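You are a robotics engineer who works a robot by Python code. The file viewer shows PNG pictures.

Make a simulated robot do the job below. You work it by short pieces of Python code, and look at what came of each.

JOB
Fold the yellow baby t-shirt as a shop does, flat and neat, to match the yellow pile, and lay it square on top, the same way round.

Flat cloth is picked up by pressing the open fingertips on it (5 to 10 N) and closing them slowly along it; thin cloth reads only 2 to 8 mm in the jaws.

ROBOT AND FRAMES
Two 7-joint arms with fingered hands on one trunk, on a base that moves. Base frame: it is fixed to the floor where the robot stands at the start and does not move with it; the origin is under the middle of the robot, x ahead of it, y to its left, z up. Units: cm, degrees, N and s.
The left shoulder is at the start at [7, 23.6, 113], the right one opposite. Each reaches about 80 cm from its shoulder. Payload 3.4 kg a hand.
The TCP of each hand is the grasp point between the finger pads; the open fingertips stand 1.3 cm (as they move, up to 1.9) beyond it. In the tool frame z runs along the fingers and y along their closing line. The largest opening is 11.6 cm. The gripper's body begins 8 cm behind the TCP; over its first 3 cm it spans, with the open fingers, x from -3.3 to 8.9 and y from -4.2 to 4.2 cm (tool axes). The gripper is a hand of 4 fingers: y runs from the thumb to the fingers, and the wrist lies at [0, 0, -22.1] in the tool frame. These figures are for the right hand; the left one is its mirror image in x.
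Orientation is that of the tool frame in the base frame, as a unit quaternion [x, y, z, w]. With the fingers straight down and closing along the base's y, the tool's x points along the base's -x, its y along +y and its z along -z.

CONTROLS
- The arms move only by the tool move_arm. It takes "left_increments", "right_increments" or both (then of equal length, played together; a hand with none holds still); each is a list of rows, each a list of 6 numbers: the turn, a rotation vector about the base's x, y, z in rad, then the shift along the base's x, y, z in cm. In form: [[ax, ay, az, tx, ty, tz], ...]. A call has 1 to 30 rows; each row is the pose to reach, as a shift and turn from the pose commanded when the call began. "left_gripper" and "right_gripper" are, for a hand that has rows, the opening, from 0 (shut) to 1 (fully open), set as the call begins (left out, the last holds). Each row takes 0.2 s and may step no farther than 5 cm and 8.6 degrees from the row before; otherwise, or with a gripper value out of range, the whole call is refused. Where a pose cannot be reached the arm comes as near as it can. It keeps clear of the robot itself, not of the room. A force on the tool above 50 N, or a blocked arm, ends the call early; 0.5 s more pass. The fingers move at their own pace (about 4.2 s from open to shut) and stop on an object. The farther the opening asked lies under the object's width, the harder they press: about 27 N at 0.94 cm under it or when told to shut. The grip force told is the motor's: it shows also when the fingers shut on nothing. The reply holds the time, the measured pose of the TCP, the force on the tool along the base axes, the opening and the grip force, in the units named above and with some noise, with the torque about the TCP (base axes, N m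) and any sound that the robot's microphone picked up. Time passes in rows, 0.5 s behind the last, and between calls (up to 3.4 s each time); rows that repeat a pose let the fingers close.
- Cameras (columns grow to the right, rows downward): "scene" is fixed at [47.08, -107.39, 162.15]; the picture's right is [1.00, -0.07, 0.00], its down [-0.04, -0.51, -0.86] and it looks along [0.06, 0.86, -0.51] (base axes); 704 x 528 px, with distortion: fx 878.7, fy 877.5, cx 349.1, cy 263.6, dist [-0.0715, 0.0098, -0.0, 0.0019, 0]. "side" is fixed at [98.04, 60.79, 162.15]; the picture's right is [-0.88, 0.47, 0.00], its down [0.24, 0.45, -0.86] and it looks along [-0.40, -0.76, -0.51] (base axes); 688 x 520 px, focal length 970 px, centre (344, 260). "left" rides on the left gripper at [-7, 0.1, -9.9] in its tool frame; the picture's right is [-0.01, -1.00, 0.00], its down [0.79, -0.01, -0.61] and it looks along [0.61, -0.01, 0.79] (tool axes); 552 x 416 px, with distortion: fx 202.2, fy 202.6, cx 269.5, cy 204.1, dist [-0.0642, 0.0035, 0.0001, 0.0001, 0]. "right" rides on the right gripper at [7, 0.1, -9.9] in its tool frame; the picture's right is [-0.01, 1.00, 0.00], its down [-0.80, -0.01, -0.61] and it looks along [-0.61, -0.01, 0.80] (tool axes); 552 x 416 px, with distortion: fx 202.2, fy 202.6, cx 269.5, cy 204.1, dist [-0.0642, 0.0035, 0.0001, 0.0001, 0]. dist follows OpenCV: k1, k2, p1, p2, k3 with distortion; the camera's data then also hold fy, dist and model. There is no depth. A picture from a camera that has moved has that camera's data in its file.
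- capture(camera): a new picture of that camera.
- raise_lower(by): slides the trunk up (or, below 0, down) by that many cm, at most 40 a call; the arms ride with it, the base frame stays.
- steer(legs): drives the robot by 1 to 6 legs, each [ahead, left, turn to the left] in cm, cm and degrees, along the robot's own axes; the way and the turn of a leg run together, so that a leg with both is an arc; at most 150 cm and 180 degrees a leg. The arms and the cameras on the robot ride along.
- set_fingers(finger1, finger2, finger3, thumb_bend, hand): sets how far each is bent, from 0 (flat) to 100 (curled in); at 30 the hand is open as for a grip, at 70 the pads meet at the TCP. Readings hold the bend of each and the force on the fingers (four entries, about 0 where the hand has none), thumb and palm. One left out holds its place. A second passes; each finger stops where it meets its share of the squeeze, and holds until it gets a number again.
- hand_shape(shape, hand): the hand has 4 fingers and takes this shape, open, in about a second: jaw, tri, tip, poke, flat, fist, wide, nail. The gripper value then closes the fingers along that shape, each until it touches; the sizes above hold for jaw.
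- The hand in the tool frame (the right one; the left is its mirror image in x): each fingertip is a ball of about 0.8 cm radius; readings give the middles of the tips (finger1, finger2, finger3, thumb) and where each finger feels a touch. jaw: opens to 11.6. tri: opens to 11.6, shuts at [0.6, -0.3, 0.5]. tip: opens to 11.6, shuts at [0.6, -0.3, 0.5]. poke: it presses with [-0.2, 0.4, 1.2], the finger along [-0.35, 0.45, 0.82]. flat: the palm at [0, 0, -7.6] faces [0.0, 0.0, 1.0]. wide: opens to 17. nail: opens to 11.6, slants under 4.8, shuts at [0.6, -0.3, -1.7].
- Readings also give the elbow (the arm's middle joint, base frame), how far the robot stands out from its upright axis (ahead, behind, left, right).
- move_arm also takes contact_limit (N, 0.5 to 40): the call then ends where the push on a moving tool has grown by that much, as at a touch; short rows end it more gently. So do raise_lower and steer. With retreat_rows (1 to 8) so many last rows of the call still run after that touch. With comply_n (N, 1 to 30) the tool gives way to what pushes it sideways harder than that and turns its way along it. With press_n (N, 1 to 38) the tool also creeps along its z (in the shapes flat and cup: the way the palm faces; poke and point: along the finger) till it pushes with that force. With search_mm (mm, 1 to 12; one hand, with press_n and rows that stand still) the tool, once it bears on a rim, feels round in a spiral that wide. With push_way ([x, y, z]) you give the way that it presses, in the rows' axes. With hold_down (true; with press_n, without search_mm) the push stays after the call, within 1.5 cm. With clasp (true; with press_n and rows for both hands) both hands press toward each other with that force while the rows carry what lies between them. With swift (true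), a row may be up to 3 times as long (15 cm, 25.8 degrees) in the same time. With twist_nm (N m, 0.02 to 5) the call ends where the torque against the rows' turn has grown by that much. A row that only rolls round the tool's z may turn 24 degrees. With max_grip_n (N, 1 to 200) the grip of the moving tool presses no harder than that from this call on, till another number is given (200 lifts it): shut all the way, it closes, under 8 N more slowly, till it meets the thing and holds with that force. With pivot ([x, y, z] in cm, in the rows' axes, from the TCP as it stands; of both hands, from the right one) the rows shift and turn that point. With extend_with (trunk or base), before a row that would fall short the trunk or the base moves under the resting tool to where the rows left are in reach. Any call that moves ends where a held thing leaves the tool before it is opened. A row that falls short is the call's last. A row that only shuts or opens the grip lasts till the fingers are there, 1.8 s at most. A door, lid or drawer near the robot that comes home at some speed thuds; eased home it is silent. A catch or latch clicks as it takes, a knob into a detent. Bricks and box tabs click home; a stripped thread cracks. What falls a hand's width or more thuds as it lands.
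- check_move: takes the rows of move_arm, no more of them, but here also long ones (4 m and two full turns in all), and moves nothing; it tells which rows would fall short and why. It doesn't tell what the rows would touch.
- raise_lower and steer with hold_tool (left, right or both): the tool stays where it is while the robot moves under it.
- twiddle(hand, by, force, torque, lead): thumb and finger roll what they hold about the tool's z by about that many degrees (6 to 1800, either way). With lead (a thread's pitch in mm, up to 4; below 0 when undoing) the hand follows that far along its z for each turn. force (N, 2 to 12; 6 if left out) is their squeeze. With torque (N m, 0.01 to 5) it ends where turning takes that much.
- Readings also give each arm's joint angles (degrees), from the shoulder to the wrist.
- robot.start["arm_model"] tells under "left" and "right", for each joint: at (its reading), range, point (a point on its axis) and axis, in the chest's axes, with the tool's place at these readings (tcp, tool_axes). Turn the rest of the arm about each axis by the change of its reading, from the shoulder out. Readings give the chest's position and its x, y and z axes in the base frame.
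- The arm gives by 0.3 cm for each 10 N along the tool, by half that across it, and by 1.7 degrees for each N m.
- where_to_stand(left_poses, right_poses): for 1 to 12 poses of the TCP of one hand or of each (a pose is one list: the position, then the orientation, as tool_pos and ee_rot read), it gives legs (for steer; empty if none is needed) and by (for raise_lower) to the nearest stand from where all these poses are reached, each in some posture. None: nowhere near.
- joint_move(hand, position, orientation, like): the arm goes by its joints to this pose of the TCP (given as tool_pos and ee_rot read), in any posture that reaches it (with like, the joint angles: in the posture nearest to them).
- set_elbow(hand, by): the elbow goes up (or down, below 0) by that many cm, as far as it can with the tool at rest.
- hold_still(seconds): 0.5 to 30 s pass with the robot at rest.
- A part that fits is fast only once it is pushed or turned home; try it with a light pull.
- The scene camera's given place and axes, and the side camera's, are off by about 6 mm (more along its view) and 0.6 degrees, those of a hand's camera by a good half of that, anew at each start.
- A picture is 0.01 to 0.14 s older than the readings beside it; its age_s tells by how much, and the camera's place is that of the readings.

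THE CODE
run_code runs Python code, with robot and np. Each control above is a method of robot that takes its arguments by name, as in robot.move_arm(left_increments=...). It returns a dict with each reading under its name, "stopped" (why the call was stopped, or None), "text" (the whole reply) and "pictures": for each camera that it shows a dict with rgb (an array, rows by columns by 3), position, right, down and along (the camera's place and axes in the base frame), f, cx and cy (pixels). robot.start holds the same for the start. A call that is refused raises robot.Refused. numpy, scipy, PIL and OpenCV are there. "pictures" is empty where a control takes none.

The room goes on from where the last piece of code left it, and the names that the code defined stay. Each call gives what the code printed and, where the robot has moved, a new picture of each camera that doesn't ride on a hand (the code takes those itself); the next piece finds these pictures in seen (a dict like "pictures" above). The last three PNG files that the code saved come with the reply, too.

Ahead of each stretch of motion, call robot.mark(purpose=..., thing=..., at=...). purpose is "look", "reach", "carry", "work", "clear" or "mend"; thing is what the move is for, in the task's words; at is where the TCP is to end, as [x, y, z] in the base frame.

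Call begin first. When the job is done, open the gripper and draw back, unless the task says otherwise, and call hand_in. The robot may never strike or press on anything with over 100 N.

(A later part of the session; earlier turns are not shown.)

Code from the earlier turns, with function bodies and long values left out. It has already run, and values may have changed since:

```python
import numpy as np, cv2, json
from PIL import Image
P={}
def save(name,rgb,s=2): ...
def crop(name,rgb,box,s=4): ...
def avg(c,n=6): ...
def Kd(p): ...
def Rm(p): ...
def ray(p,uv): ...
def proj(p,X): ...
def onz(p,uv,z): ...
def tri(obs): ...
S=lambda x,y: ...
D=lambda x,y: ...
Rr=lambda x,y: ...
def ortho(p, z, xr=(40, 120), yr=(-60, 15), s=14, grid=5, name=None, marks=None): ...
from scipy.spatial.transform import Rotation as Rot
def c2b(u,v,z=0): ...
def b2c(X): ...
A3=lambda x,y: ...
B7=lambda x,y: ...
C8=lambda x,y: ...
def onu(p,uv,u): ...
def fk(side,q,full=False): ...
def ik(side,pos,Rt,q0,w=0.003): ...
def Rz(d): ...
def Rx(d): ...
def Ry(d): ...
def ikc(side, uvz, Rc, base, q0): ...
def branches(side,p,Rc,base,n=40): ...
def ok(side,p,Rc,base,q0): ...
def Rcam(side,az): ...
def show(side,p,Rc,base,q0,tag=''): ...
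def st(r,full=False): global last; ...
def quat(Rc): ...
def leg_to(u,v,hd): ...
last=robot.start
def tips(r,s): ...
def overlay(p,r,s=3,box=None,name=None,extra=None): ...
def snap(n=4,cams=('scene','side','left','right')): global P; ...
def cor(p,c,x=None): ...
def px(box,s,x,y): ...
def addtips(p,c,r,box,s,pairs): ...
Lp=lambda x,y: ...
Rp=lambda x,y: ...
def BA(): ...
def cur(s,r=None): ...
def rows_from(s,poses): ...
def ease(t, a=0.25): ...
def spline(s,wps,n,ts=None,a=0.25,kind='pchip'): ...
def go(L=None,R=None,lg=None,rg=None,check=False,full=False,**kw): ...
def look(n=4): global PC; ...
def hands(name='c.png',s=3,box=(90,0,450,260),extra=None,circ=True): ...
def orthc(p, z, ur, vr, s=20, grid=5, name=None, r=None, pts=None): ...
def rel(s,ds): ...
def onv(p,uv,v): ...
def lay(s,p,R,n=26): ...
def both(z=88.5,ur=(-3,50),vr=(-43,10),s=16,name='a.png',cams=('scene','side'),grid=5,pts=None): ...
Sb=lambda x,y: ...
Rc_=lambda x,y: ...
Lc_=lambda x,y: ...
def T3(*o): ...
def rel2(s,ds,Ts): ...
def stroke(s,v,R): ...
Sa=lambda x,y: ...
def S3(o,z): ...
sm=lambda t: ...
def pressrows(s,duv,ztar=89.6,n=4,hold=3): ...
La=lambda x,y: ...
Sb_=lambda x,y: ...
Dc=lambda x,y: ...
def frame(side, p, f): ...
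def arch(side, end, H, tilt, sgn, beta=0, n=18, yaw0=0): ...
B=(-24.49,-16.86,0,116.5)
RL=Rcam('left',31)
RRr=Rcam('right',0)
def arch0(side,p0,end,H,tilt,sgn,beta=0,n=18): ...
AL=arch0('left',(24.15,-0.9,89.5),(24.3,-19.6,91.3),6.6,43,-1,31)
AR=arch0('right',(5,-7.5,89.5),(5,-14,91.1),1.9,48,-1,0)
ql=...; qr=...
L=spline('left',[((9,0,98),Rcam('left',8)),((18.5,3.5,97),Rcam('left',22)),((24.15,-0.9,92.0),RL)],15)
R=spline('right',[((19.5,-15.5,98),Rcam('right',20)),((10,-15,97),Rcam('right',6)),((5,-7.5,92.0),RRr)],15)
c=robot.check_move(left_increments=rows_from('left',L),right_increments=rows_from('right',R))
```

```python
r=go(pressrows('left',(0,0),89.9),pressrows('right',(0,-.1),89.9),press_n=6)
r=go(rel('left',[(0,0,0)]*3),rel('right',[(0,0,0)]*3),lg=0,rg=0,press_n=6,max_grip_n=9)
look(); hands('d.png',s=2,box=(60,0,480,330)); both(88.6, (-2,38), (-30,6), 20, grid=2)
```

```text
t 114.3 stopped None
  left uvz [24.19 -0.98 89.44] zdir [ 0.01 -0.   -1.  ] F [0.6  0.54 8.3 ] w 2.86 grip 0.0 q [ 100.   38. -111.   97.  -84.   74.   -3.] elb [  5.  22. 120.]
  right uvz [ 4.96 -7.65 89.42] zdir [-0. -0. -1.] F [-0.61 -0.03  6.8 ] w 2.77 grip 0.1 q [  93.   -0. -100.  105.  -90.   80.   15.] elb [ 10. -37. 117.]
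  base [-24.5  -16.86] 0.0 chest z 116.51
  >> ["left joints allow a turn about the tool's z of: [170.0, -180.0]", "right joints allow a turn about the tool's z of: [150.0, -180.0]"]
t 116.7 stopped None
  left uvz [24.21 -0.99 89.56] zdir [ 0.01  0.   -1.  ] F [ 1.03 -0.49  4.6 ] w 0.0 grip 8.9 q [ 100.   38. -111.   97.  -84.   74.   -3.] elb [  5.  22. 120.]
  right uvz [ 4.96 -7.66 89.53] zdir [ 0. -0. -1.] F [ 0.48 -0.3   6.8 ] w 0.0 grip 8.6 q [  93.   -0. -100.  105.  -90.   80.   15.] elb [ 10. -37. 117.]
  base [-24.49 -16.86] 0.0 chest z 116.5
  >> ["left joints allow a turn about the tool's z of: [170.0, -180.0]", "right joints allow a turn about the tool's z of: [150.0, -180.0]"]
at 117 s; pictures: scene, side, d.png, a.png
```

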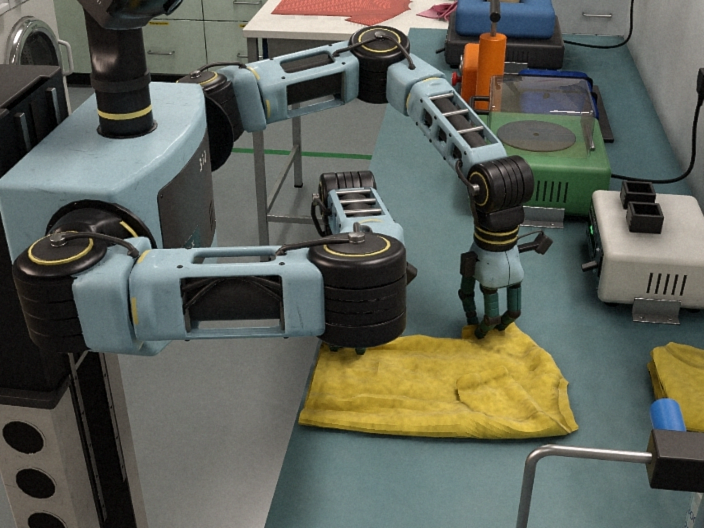

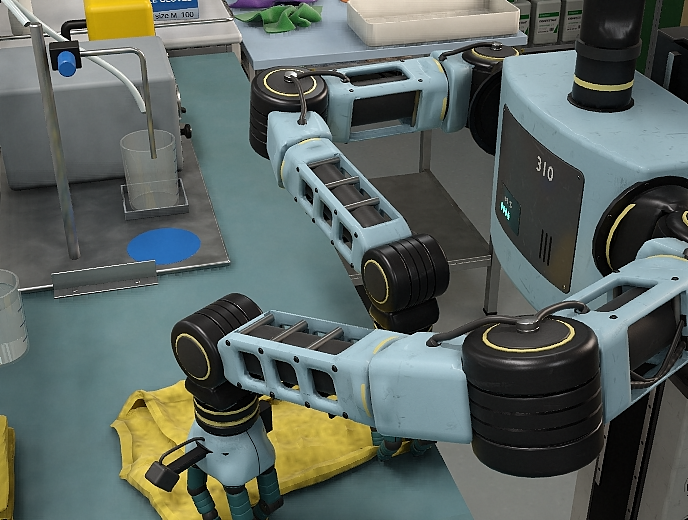

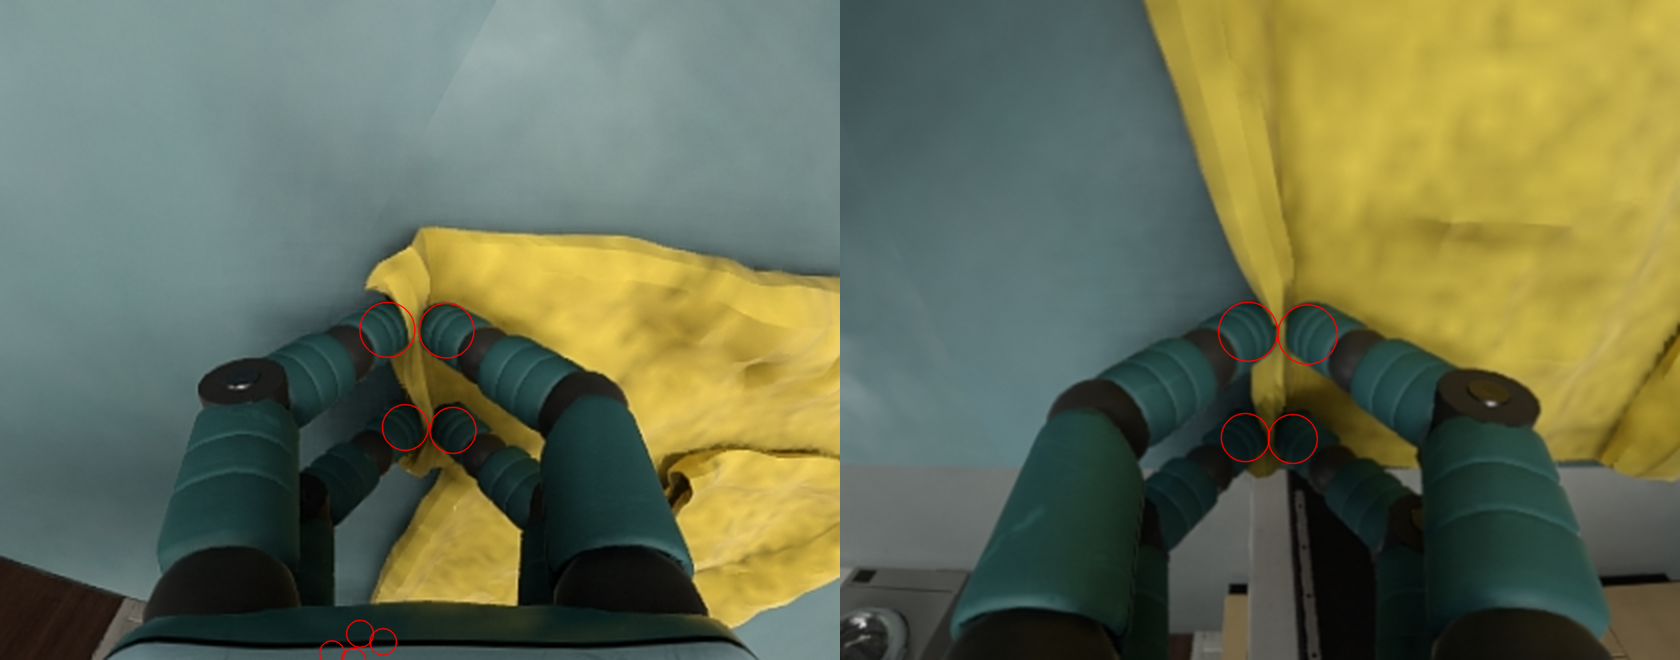

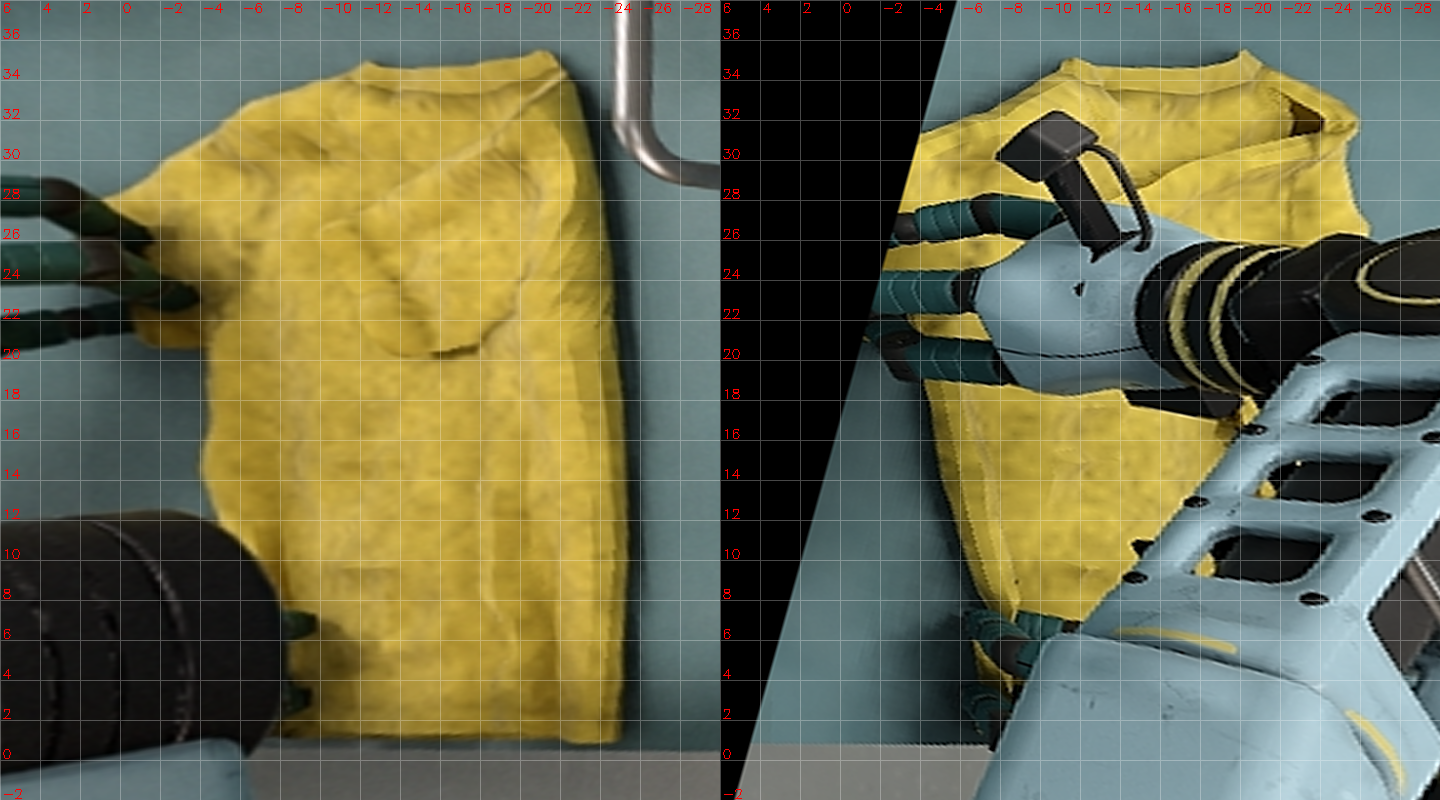

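```python
L=arch('left',(24.8,-18.3,91.6),6.3,42,-1,31,n=17); R=arch('right',(5.1,-14.0,91.2),1.7,48,-1,0,n=17)
c=robot.check_move(left_increments=rows_from('left',L),right_increments=rows_from('right',R)); print(c['text'])
if c['text'].startswith('every row'):
    robot.mark(purpose='work',thing='yellow baby t-shirt, left side fold',at=list(c2b(24.8,-18.3,91.6)))
    r=go(L,R)
    look(); hands('d.png',s=2,box=(60,0,480,330)); both(89, (-2,38), (-30,6), 20, grid=2); crop('e.png',P['side']['rgb'],(95,330,455,520),4)
```

```text
every row is in reach
left fingertips at the last pose, as now bent (base frame): [[74.0, -23.5, 91.7], [71.0, -21.2, 91.4], [70.2, -22.1, 90.4], [73.1, -24.5, 90.6]]
right fingertips at the last pose, as now bent (base frame): [[55.3, -15.6, 89.8], [51.7, -14.5, 90.0], [51.9, -13.4, 91.1], [55.6, -14.4, 90.9]]
t 121.7 stopped None
  left uvz [ 24.8  -18.15  91.39] zdir [ 0.34  0.57 -0.74] F [ 0.52 -1.42 -1.7 ] w 0.0 grip 9.2 q [  99.  -18. -119.   64.  -95.   97.  -41.] elb [  7.  -4. 119.]
  right uvz [  5.13 -13.93  91.02] zdir [ 0.    0.74 -0.67] F [-0.25 -0.26  1.1 ] w 0.0 grip 9.5 q [  75.   52. -100.  137. -109.   34.   -4.] elb [  1. -60. 111.]
  base [-24.49 -16.87] 0.0 chest z 116.5
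  >> ["left joints allow a turn about the tool's z of: [130.0, -210.0]", "right joints allow a turn about the tool's z of: [220.0, -240.0]"]
at 122 s; pictures: scene, side, d.png, a.png, e.png
```

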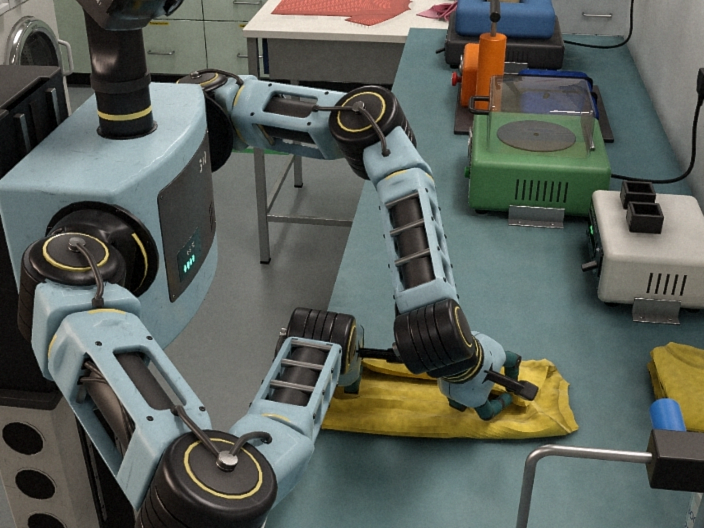

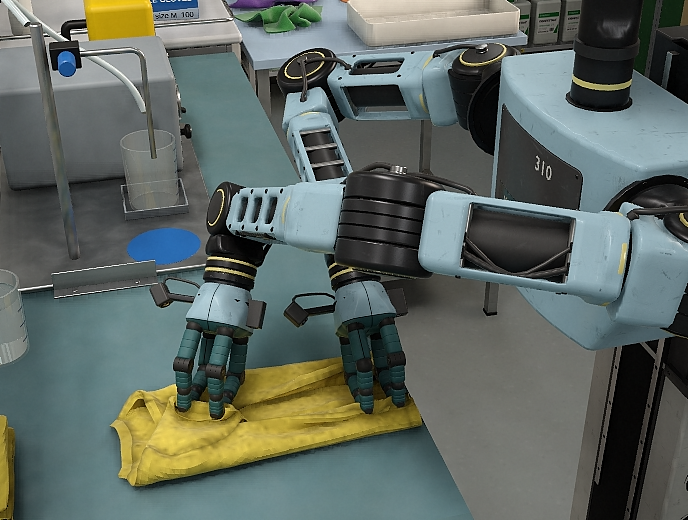

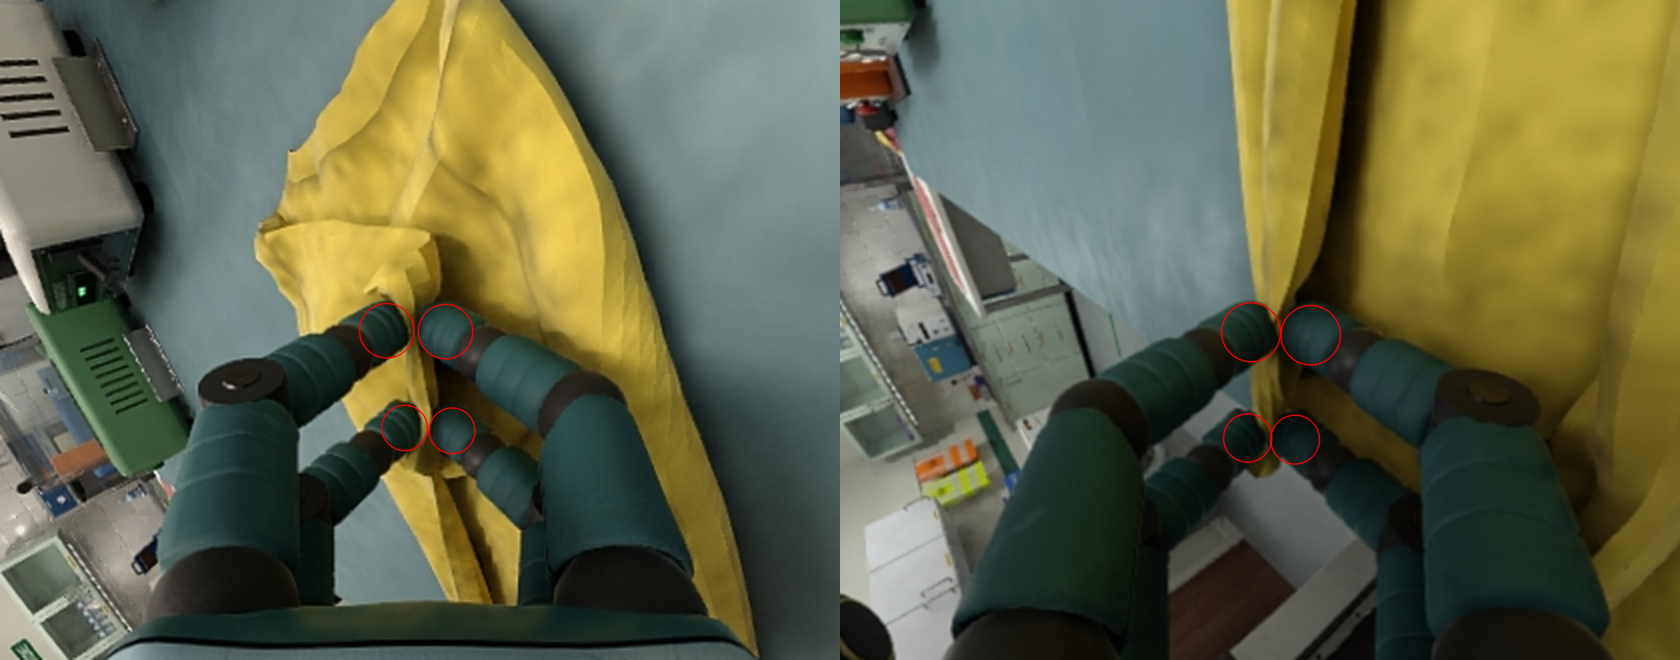

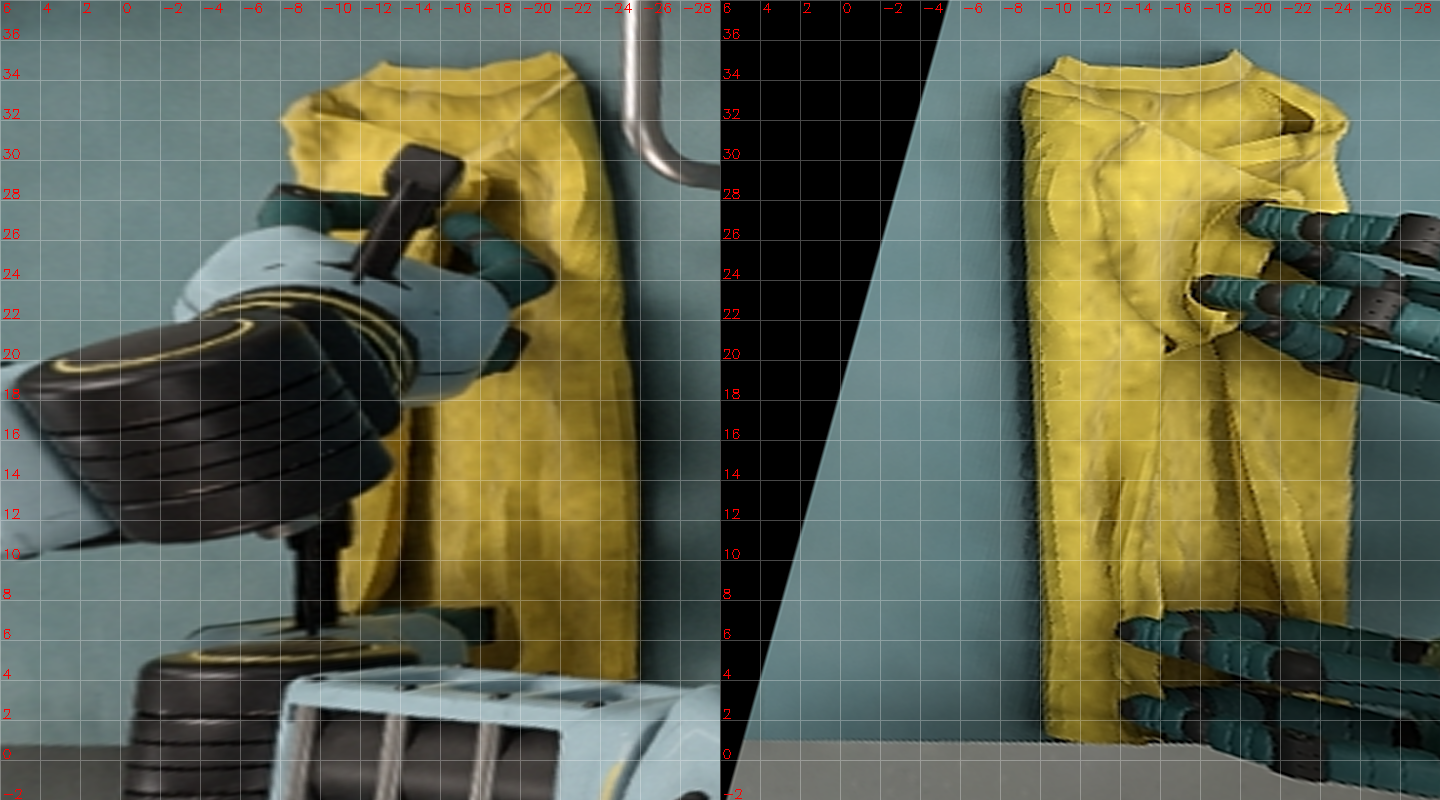

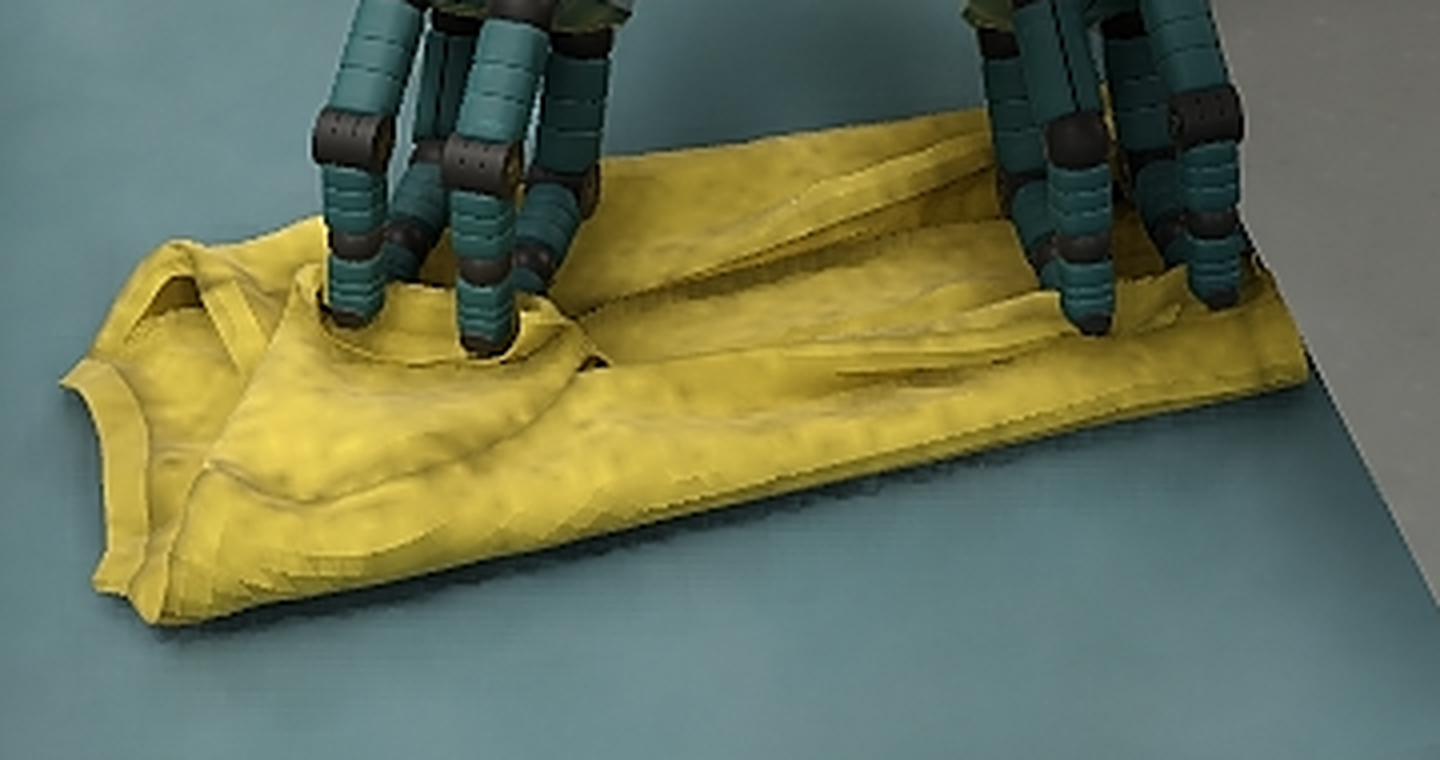

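```python
robot.mark(purpose='clear',thing='yellow baby t-shirt',at=list(c2b(23,-23.5,97)))
r=go(rel('left',[(0,-.2,.1),(0,-.4,.25)]),rel('right',[(0,-.35,.1),(0,-.7,.2)]))
dl=[(0,.05,.15),(0,.1,.35),(0,.2,.55),(0,.4,.65),(0,.8,.7),(0,1.5,.7),(0,2.4,.7),(0,3.3,.9),(0,4.1,1.6),(0,4.7,2.7),(0,5.0,3.8),(0,5.0,4.6)]
tl=[0,0,0,1,4,9,15,21,27,33,38,41]
pL,RL_=cur('left'); ax=RL_[:,0]
Ts=[Rot.from_rotvec(ax*np.radians(t)).as_matrix() for t in tl]; print((Ts[-1]@RL_)[:,2])
L=rel2('left',[(-.3*d[1],-.85*d[1],d[2]+min(.2,d[2]*.4)) for d in dl],Ts); R=rel2('right',[(0,-d[1],d[2]) for d in dl],[Rx(-t) for t in tl])
print(L[-1][1][:,2],R[-1][1][:,2])
c=robot.check_move(left_increments=rows_from('left',L),right_increments=rows_from('right',R)); print(c['text'])
if c['text'].startswith('every row') and L[-1][1][2,2]<-.95 and R[-1][1][2,2]<-.95:
    r=go(L,R,lg=.2,rg=.2)
    look(); both(89, (-2,38), (-30,6), 20, grid=2); crop('d.png',P['side']['rgb'],(95,330,455,520),4); crop('e.png',P['scene']['rgb'],(280,290,600,470),4)
```

```text
t 122.5 stopped None
  left uvz [ 24.75 -18.59  91.68] zdir [ 0.34  0.57 -0.74] F [ 0.65 -1.08 -2.3 ] w 0.0 grip 9.3 q [  99.  -19. -119.   63.  -95.   98.  -41.] elb [  7.  -4. 119.]
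  right uvz [  5.11 -14.61  91.25] zdir [ 0.    0.75 -0.67] F [0.17 1.06 1.1 ] w 0.0 grip 9.1 q [  76.   54. -100.  138. -107.   34.   -6.] elb [  0. -61. 111.]
  base [-24.49 -16.87] 0.0 chest z 116.5
  >> ["left joints allow a turn about the tool's z of: [130.0, -210.0]", "right joints allow a turn about the tool's z of: [190.0, -240.0]"]
[ 0.01  0.01 -1.  ]
[ 0.01  0.01 -1.  ] [ 0.    0.13 -0.99]
every row is in reach
left fingertips at the last pose, as now bent (base frame): [[71.5, -27.8, 95.9], [68.4, -25.6, 95.9], [67.3, -26.8, 95.9], [70.3, -29.1, 95.9]]
right fingertips at the last pose, as now bent (base frame): [[53.9, -21.8, 95.2], [50.3, -20.7, 95.2], [50.7, -19.1, 95.3], [54.3, -20.2, 95.3]]
t 125.5 stopped None
  left uvz [ 23.31 -22.76  96.46] zdir [ 0.01  0.02 -1.  ] F [ 0.11  0.43 -0.7 ] w 2.36 grip 0.0 q [ 99.   0. -98.  71. -80.  86. -52.] elb [  9.   4. 120.]
  right uvz [  5.12 -19.59  95.84] zdir [ 0.    0.12 -0.99] F [ 0.63 -0.07  0.3 ] w 2.39 grip 0.2 q [ 99.  33. -95. 132. -86.  78.  10.] elb [  7. -53. 120.]
  base [-24.5  -16.87] 0.0 chest z 116.7
  >> ["left joints allow a turn about the tool's z of: [120.0, -230.0]", "right joints allow a turn about the tool's z of: [160.0, -180.0]"]
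at 126 s; pictures: scene, side, a.png, d.png, e.png
```

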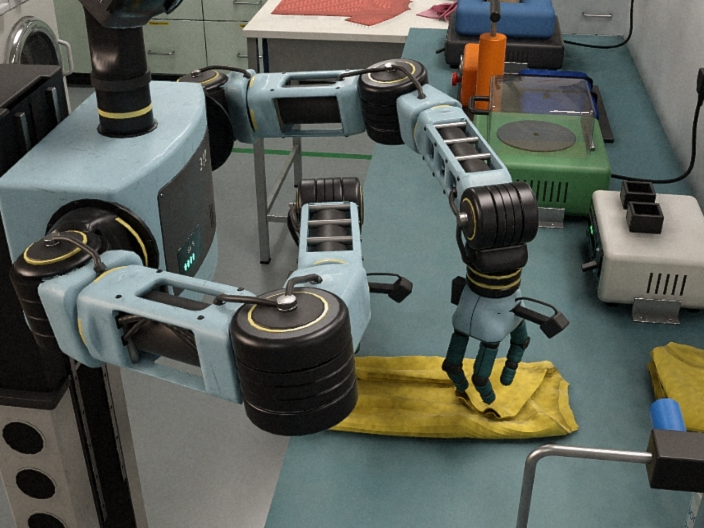

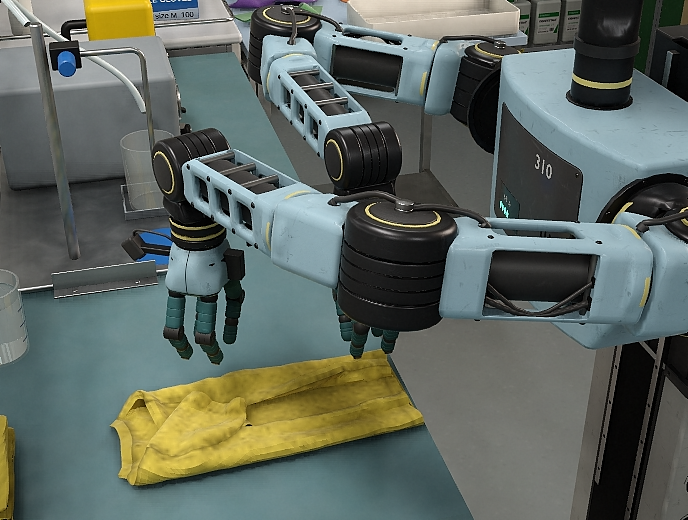

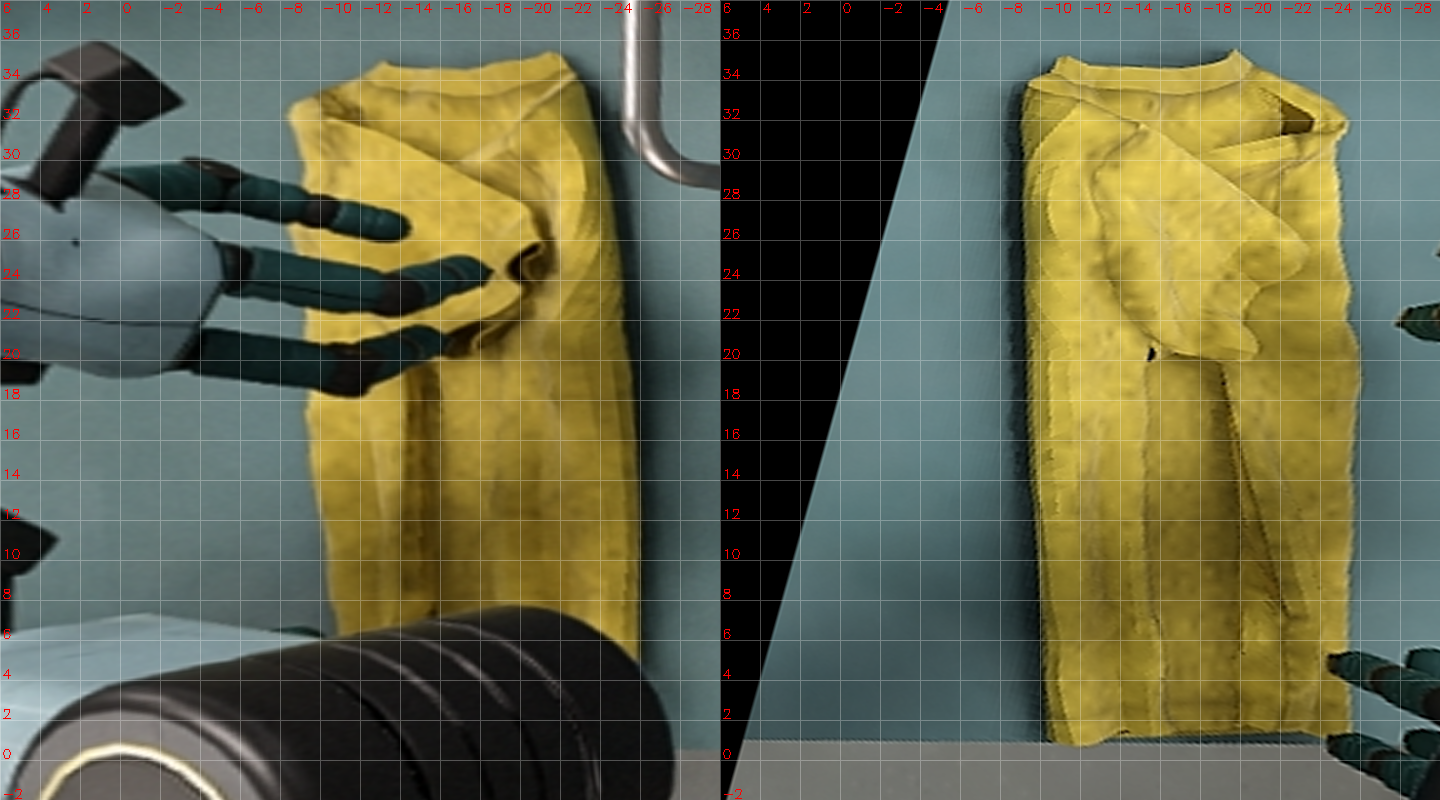

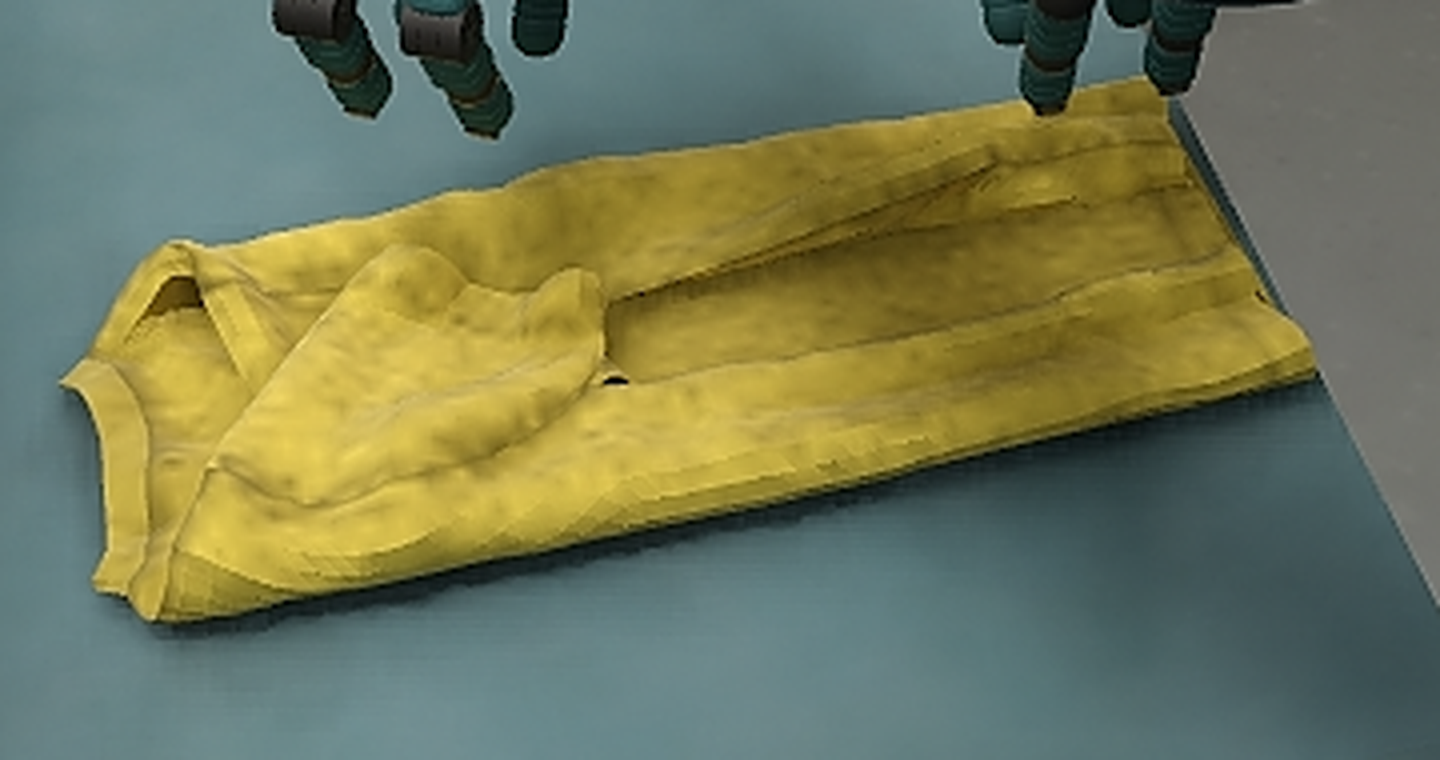

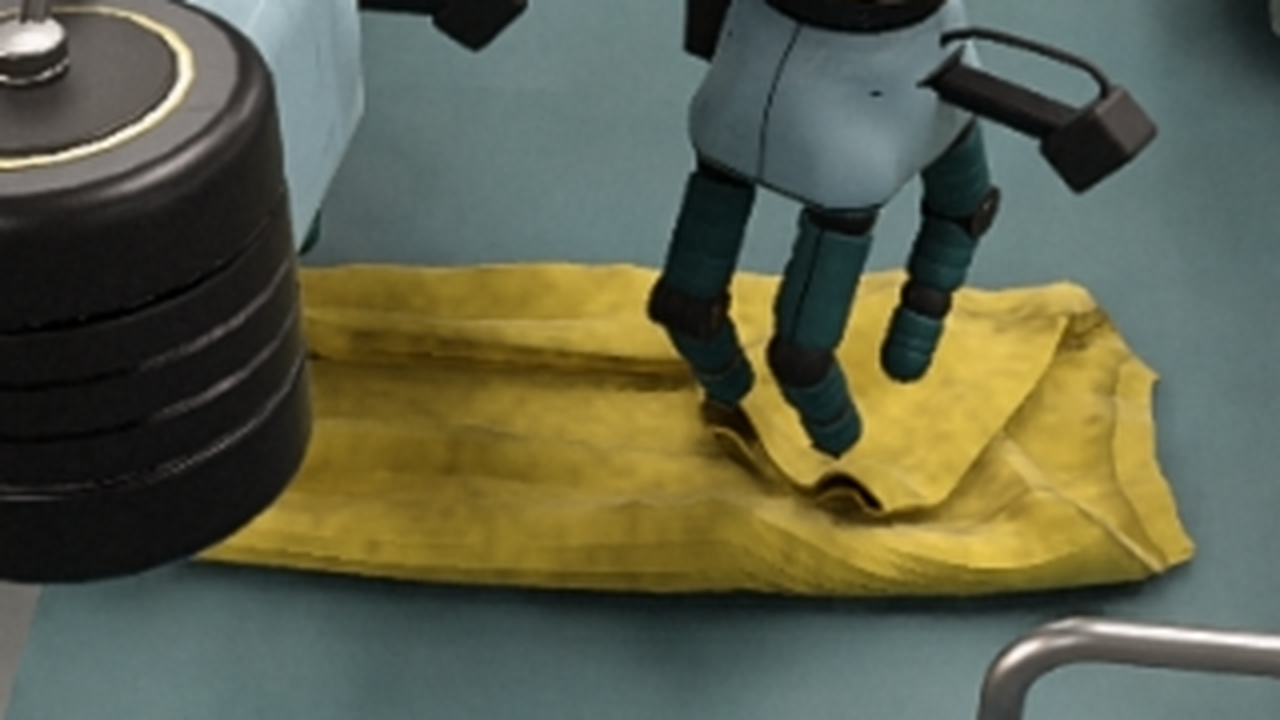

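```python
P0={c:dict(PC[c]) for c in PC}
robot.mark(purpose='work',thing='yellow baby t-shirt, press the side folds flat',at=list(c2b(22.3,-17.45,89.7)))
L=spline('left',[((22.6,-18.6,95.5),Rcam('left',-5)),((22.3,-17.45,92.8),Rcam('left',2))],15)
R=spline('right',[((4.9,-18.4,95),Rcam('right',1)),((4.8,-18.1,92.8),Rcam('right',1))],15)
r=go(L,R,lg=1,rg=1)
look(); print(b2c(tips(last,'left')),b2c(tips(last,'right')))
Image.fromarray(np.hstack([orthc(PC['left'],89.3,(12,36),(-30,-6),30,2,r=last),orthc(PC['right'],89.3,(-4,20),(-30,-6),30,2,r=last)])).save('b.png')
```

```text
t 129.8 stopped None
  left uvz [ 22.23 -17.49  92.77] zdir [ 0.  0. -1.] F [ 0.24 -0.15  0.  ] w 11.56 grip 0.2 q [  98.   12. -103.   85.  -81.   80.  -17.] elb [  9.  10. 120.]
  right uvz [  4.81 -18.16  92.74] zdir [-0. -0. -1.] F [-0.08 -0.12  0.6 ] w 11.54 grip 0.0 q [ 98.  22. -99. 126. -88.  81.  12.] elb [  9. -48. 120.]
  base [-24.49 -16.87] 0.0 chest z 116.54
  >> ["left joints allow a turn about the tool's z of: [150.0, -190.0]", "right joints allow a turn about the tool's z of: [160.0, -180.0]"]
[[ 23.88 -10.94  92.36]
 [ 20.11 -10.98  92.36]
 [ 20.6  -24.14  92.28]
 [ 24.41 -24.08  92.33]] [[  6.85 -24.68  92.29]
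 [  3.06 -24.8   92.35]
 [  2.81 -11.64  92.22]
 [  6.54 -11.55  92.27]]
at 130 s; pictures: scene, side, b.png
```

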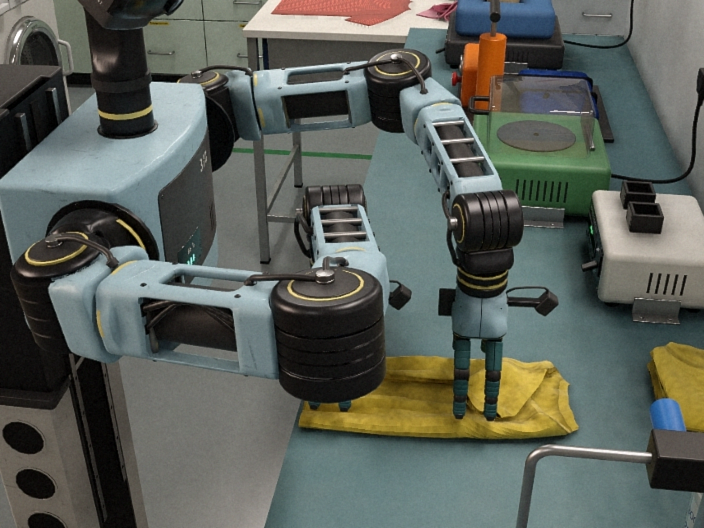

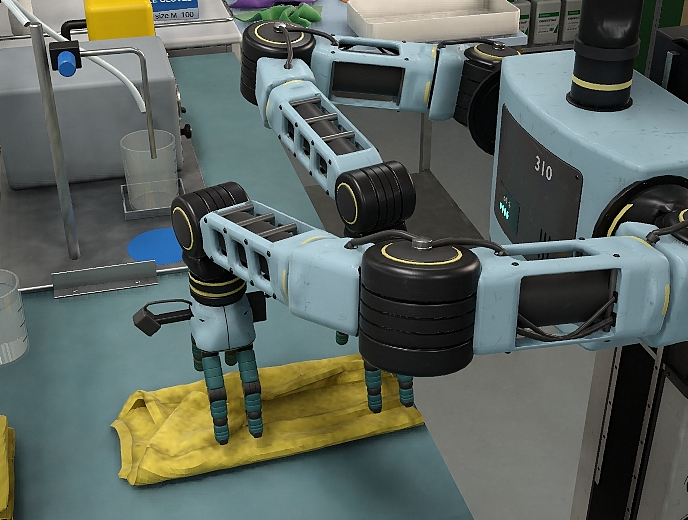

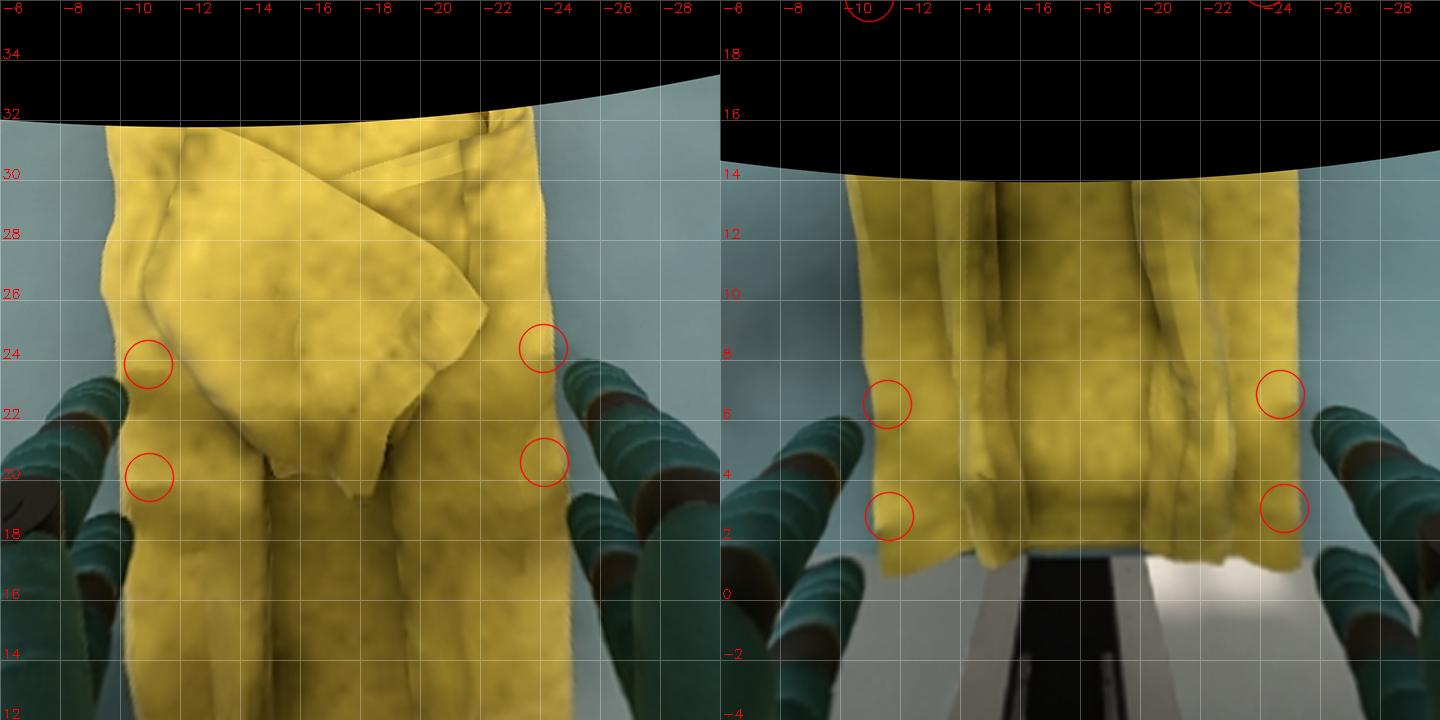

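```python
r=go(pressrows('left',(0,.2),90.0,n=5,hold=4),pressrows('right',(0,-.05),89.9,n=5,hold=4),lg=.93,rg=.88,press_n=10)
look(); crop('d.png',P['side']['rgb'],(95,330,455,520),4); crop('e.png',P['scene']['rgb'],(280,290,600,470),4)
```

```text
t 132.0 stopped None
  left uvz [ 22.19 -17.34  89.52] zdir [ 0.   -0.01 -1.  ] F [-0.89  0.31 11.2 ] w 10.91 grip 0.0 q [  95.   12. -105.   84.  -84.   77.  -17.] elb [ 10.  10. 118.]
  right uvz [  4.77 -18.24  89.5 ] zdir [-0. -0. -1.] F [-0.28 -1.5   8.6 ] w 10.33 grip 0.1 q [  95.   22. -103.  125.  -93.   78.   12.] elb [  9. -48. 118.]
  base [-24.5  -16.87] 0.0 chest z 116.54
  >> ["left joints allow a turn about the tool's z of: [150.0, -190.0]", "right joints allow a turn about the tool's z of: [160.0, -180.0]"]
at 132 s; pictures: scene, side, d.png, e.png
```

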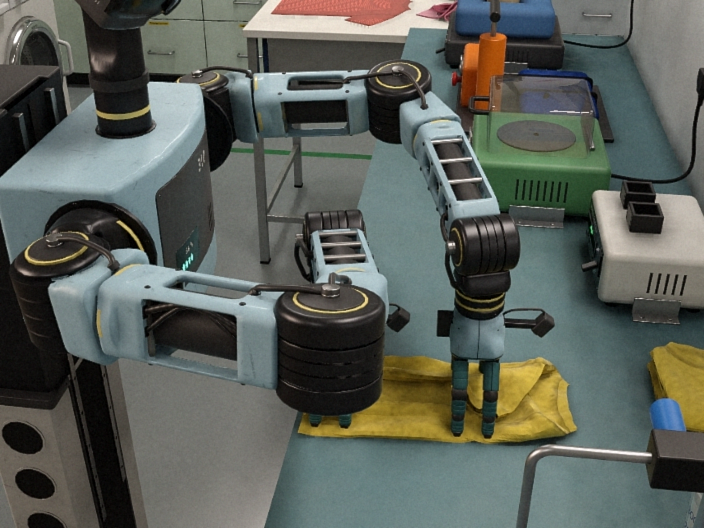

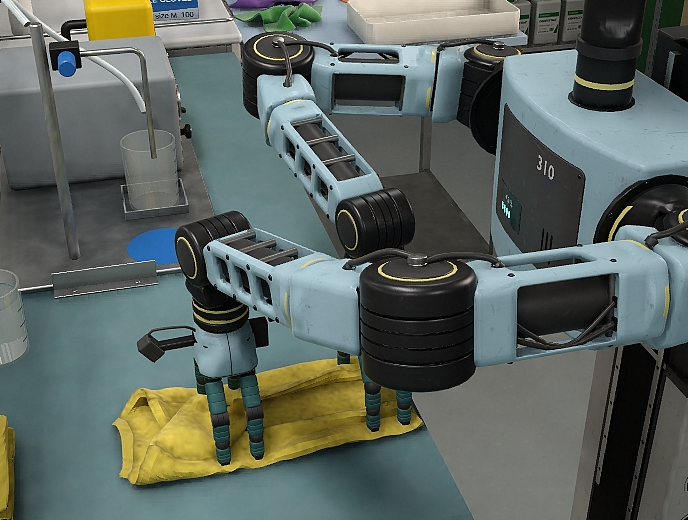

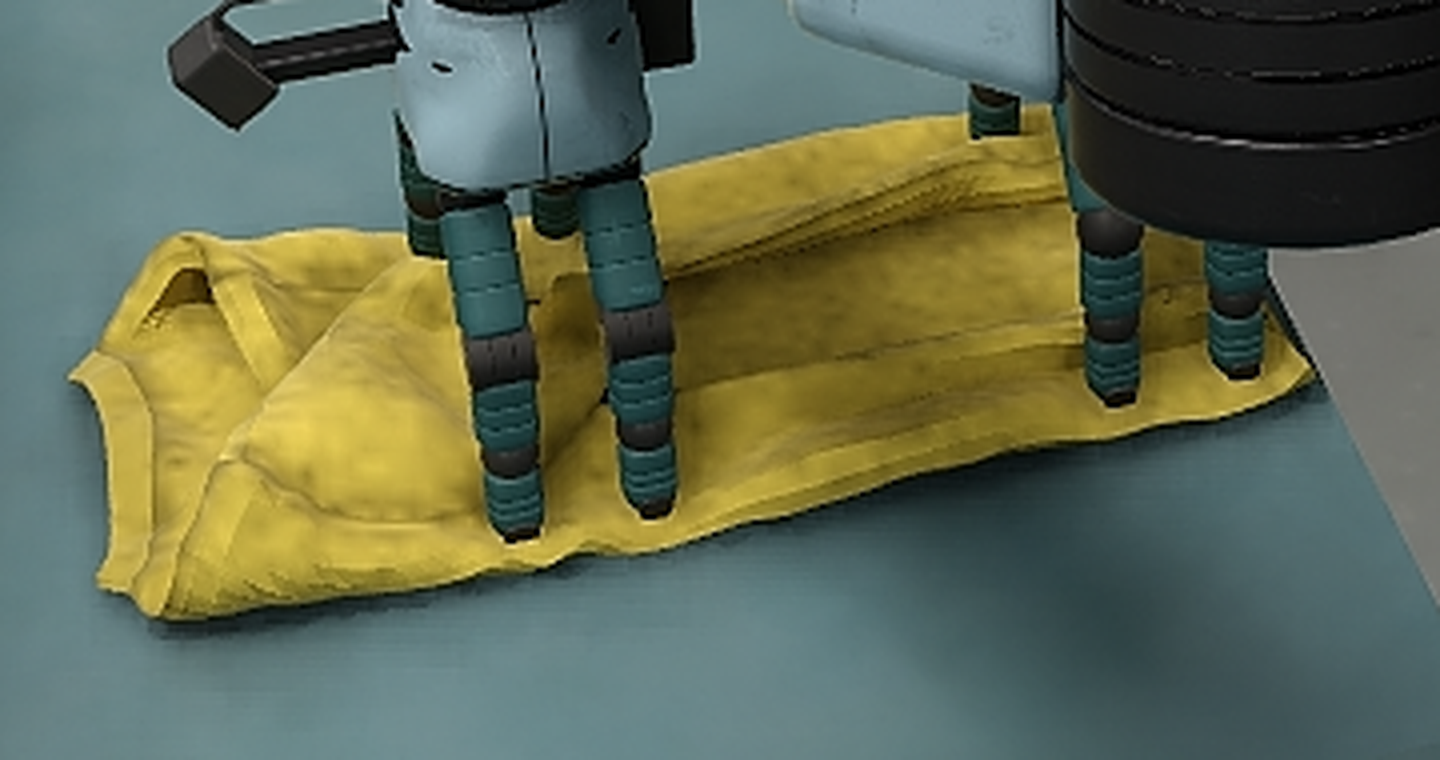

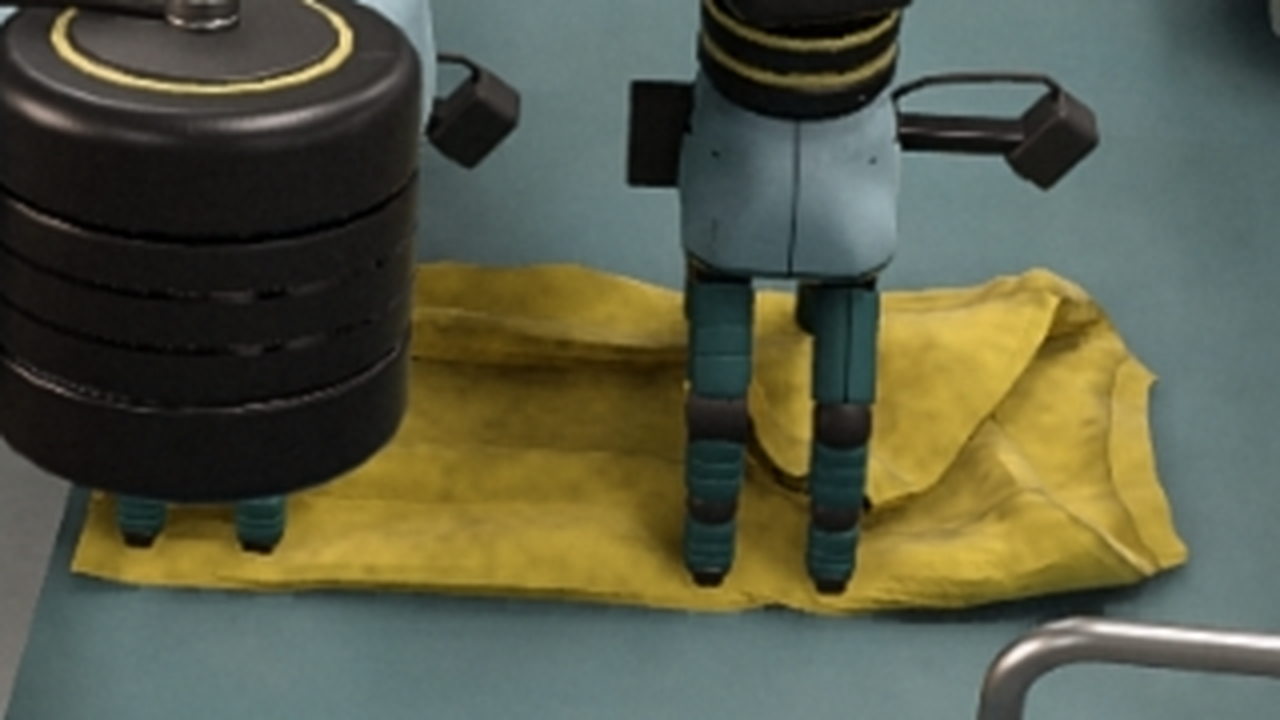

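```python
L=spline('left',[((22.4,-17.3,92.8),Rcam('left',2)),((26,-17.1,94.3),Rcam('left',2)),((29.8,-16.9,93.5),Rcam('left',2))],8)
R=spline('right',[((5,-18.2,92.6),Rcam('right',1)),((9,-18,94),Rcam('right',1)),((13,-17.85,93.2),Rcam('right',1))],8)
r=go(L,R,lg=.87,rg=.92)
look(); crop('d.png',P['side']['rgb'],(95,330,455,520),4); crop('e.png',P['scene']['rgb'],(280,290,600,470),4)
Image.fromarray(np.hstack([orthc(PC['left'],89.3,(16,40),(-30,-6),30,2,r=last),orthc(PC['right'],89.3,(-2,22),(-30,-6),30,2,r=last)])).save('b.png')
```

```text
t 133.5 stopped stopped in row 5 (left hand): the held thing left the tool; the commanded pose is now the measured one
  left uvz [ 25.31 -17.17  93.78] zdir [-0.01  0.   -1.  ] F [-0.08 -0.12  0.1 ] w 10.21 grip 0.0 q [  98.   10. -101.   75.  -80.   82.  -24.] elb [ 10.   9. 120.]
  right uvz [  8.35 -18.    93.69] zdir [ 0.  0. -1.] F [-0.02  0.1  -0.1 ] w 10.73 grip 0.0 q [ 98.  23. -98. 120. -86.  82.   5.] elb [  8. -48. 120.]
  base [-24.49 -16.87] 0.0 chest z 116.54
  >> ["left joints allow a turn about the tool's z of: [140.0, -200.0]", "right joints allow a turn about the tool's z of: [170.0, -170.0]", 'stopped in row 5 (left hand): the held thing left the tool; the commanded pose is now the measured one']
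at 134 s; pictures: scene, side, d.png, e.png, b.png
```

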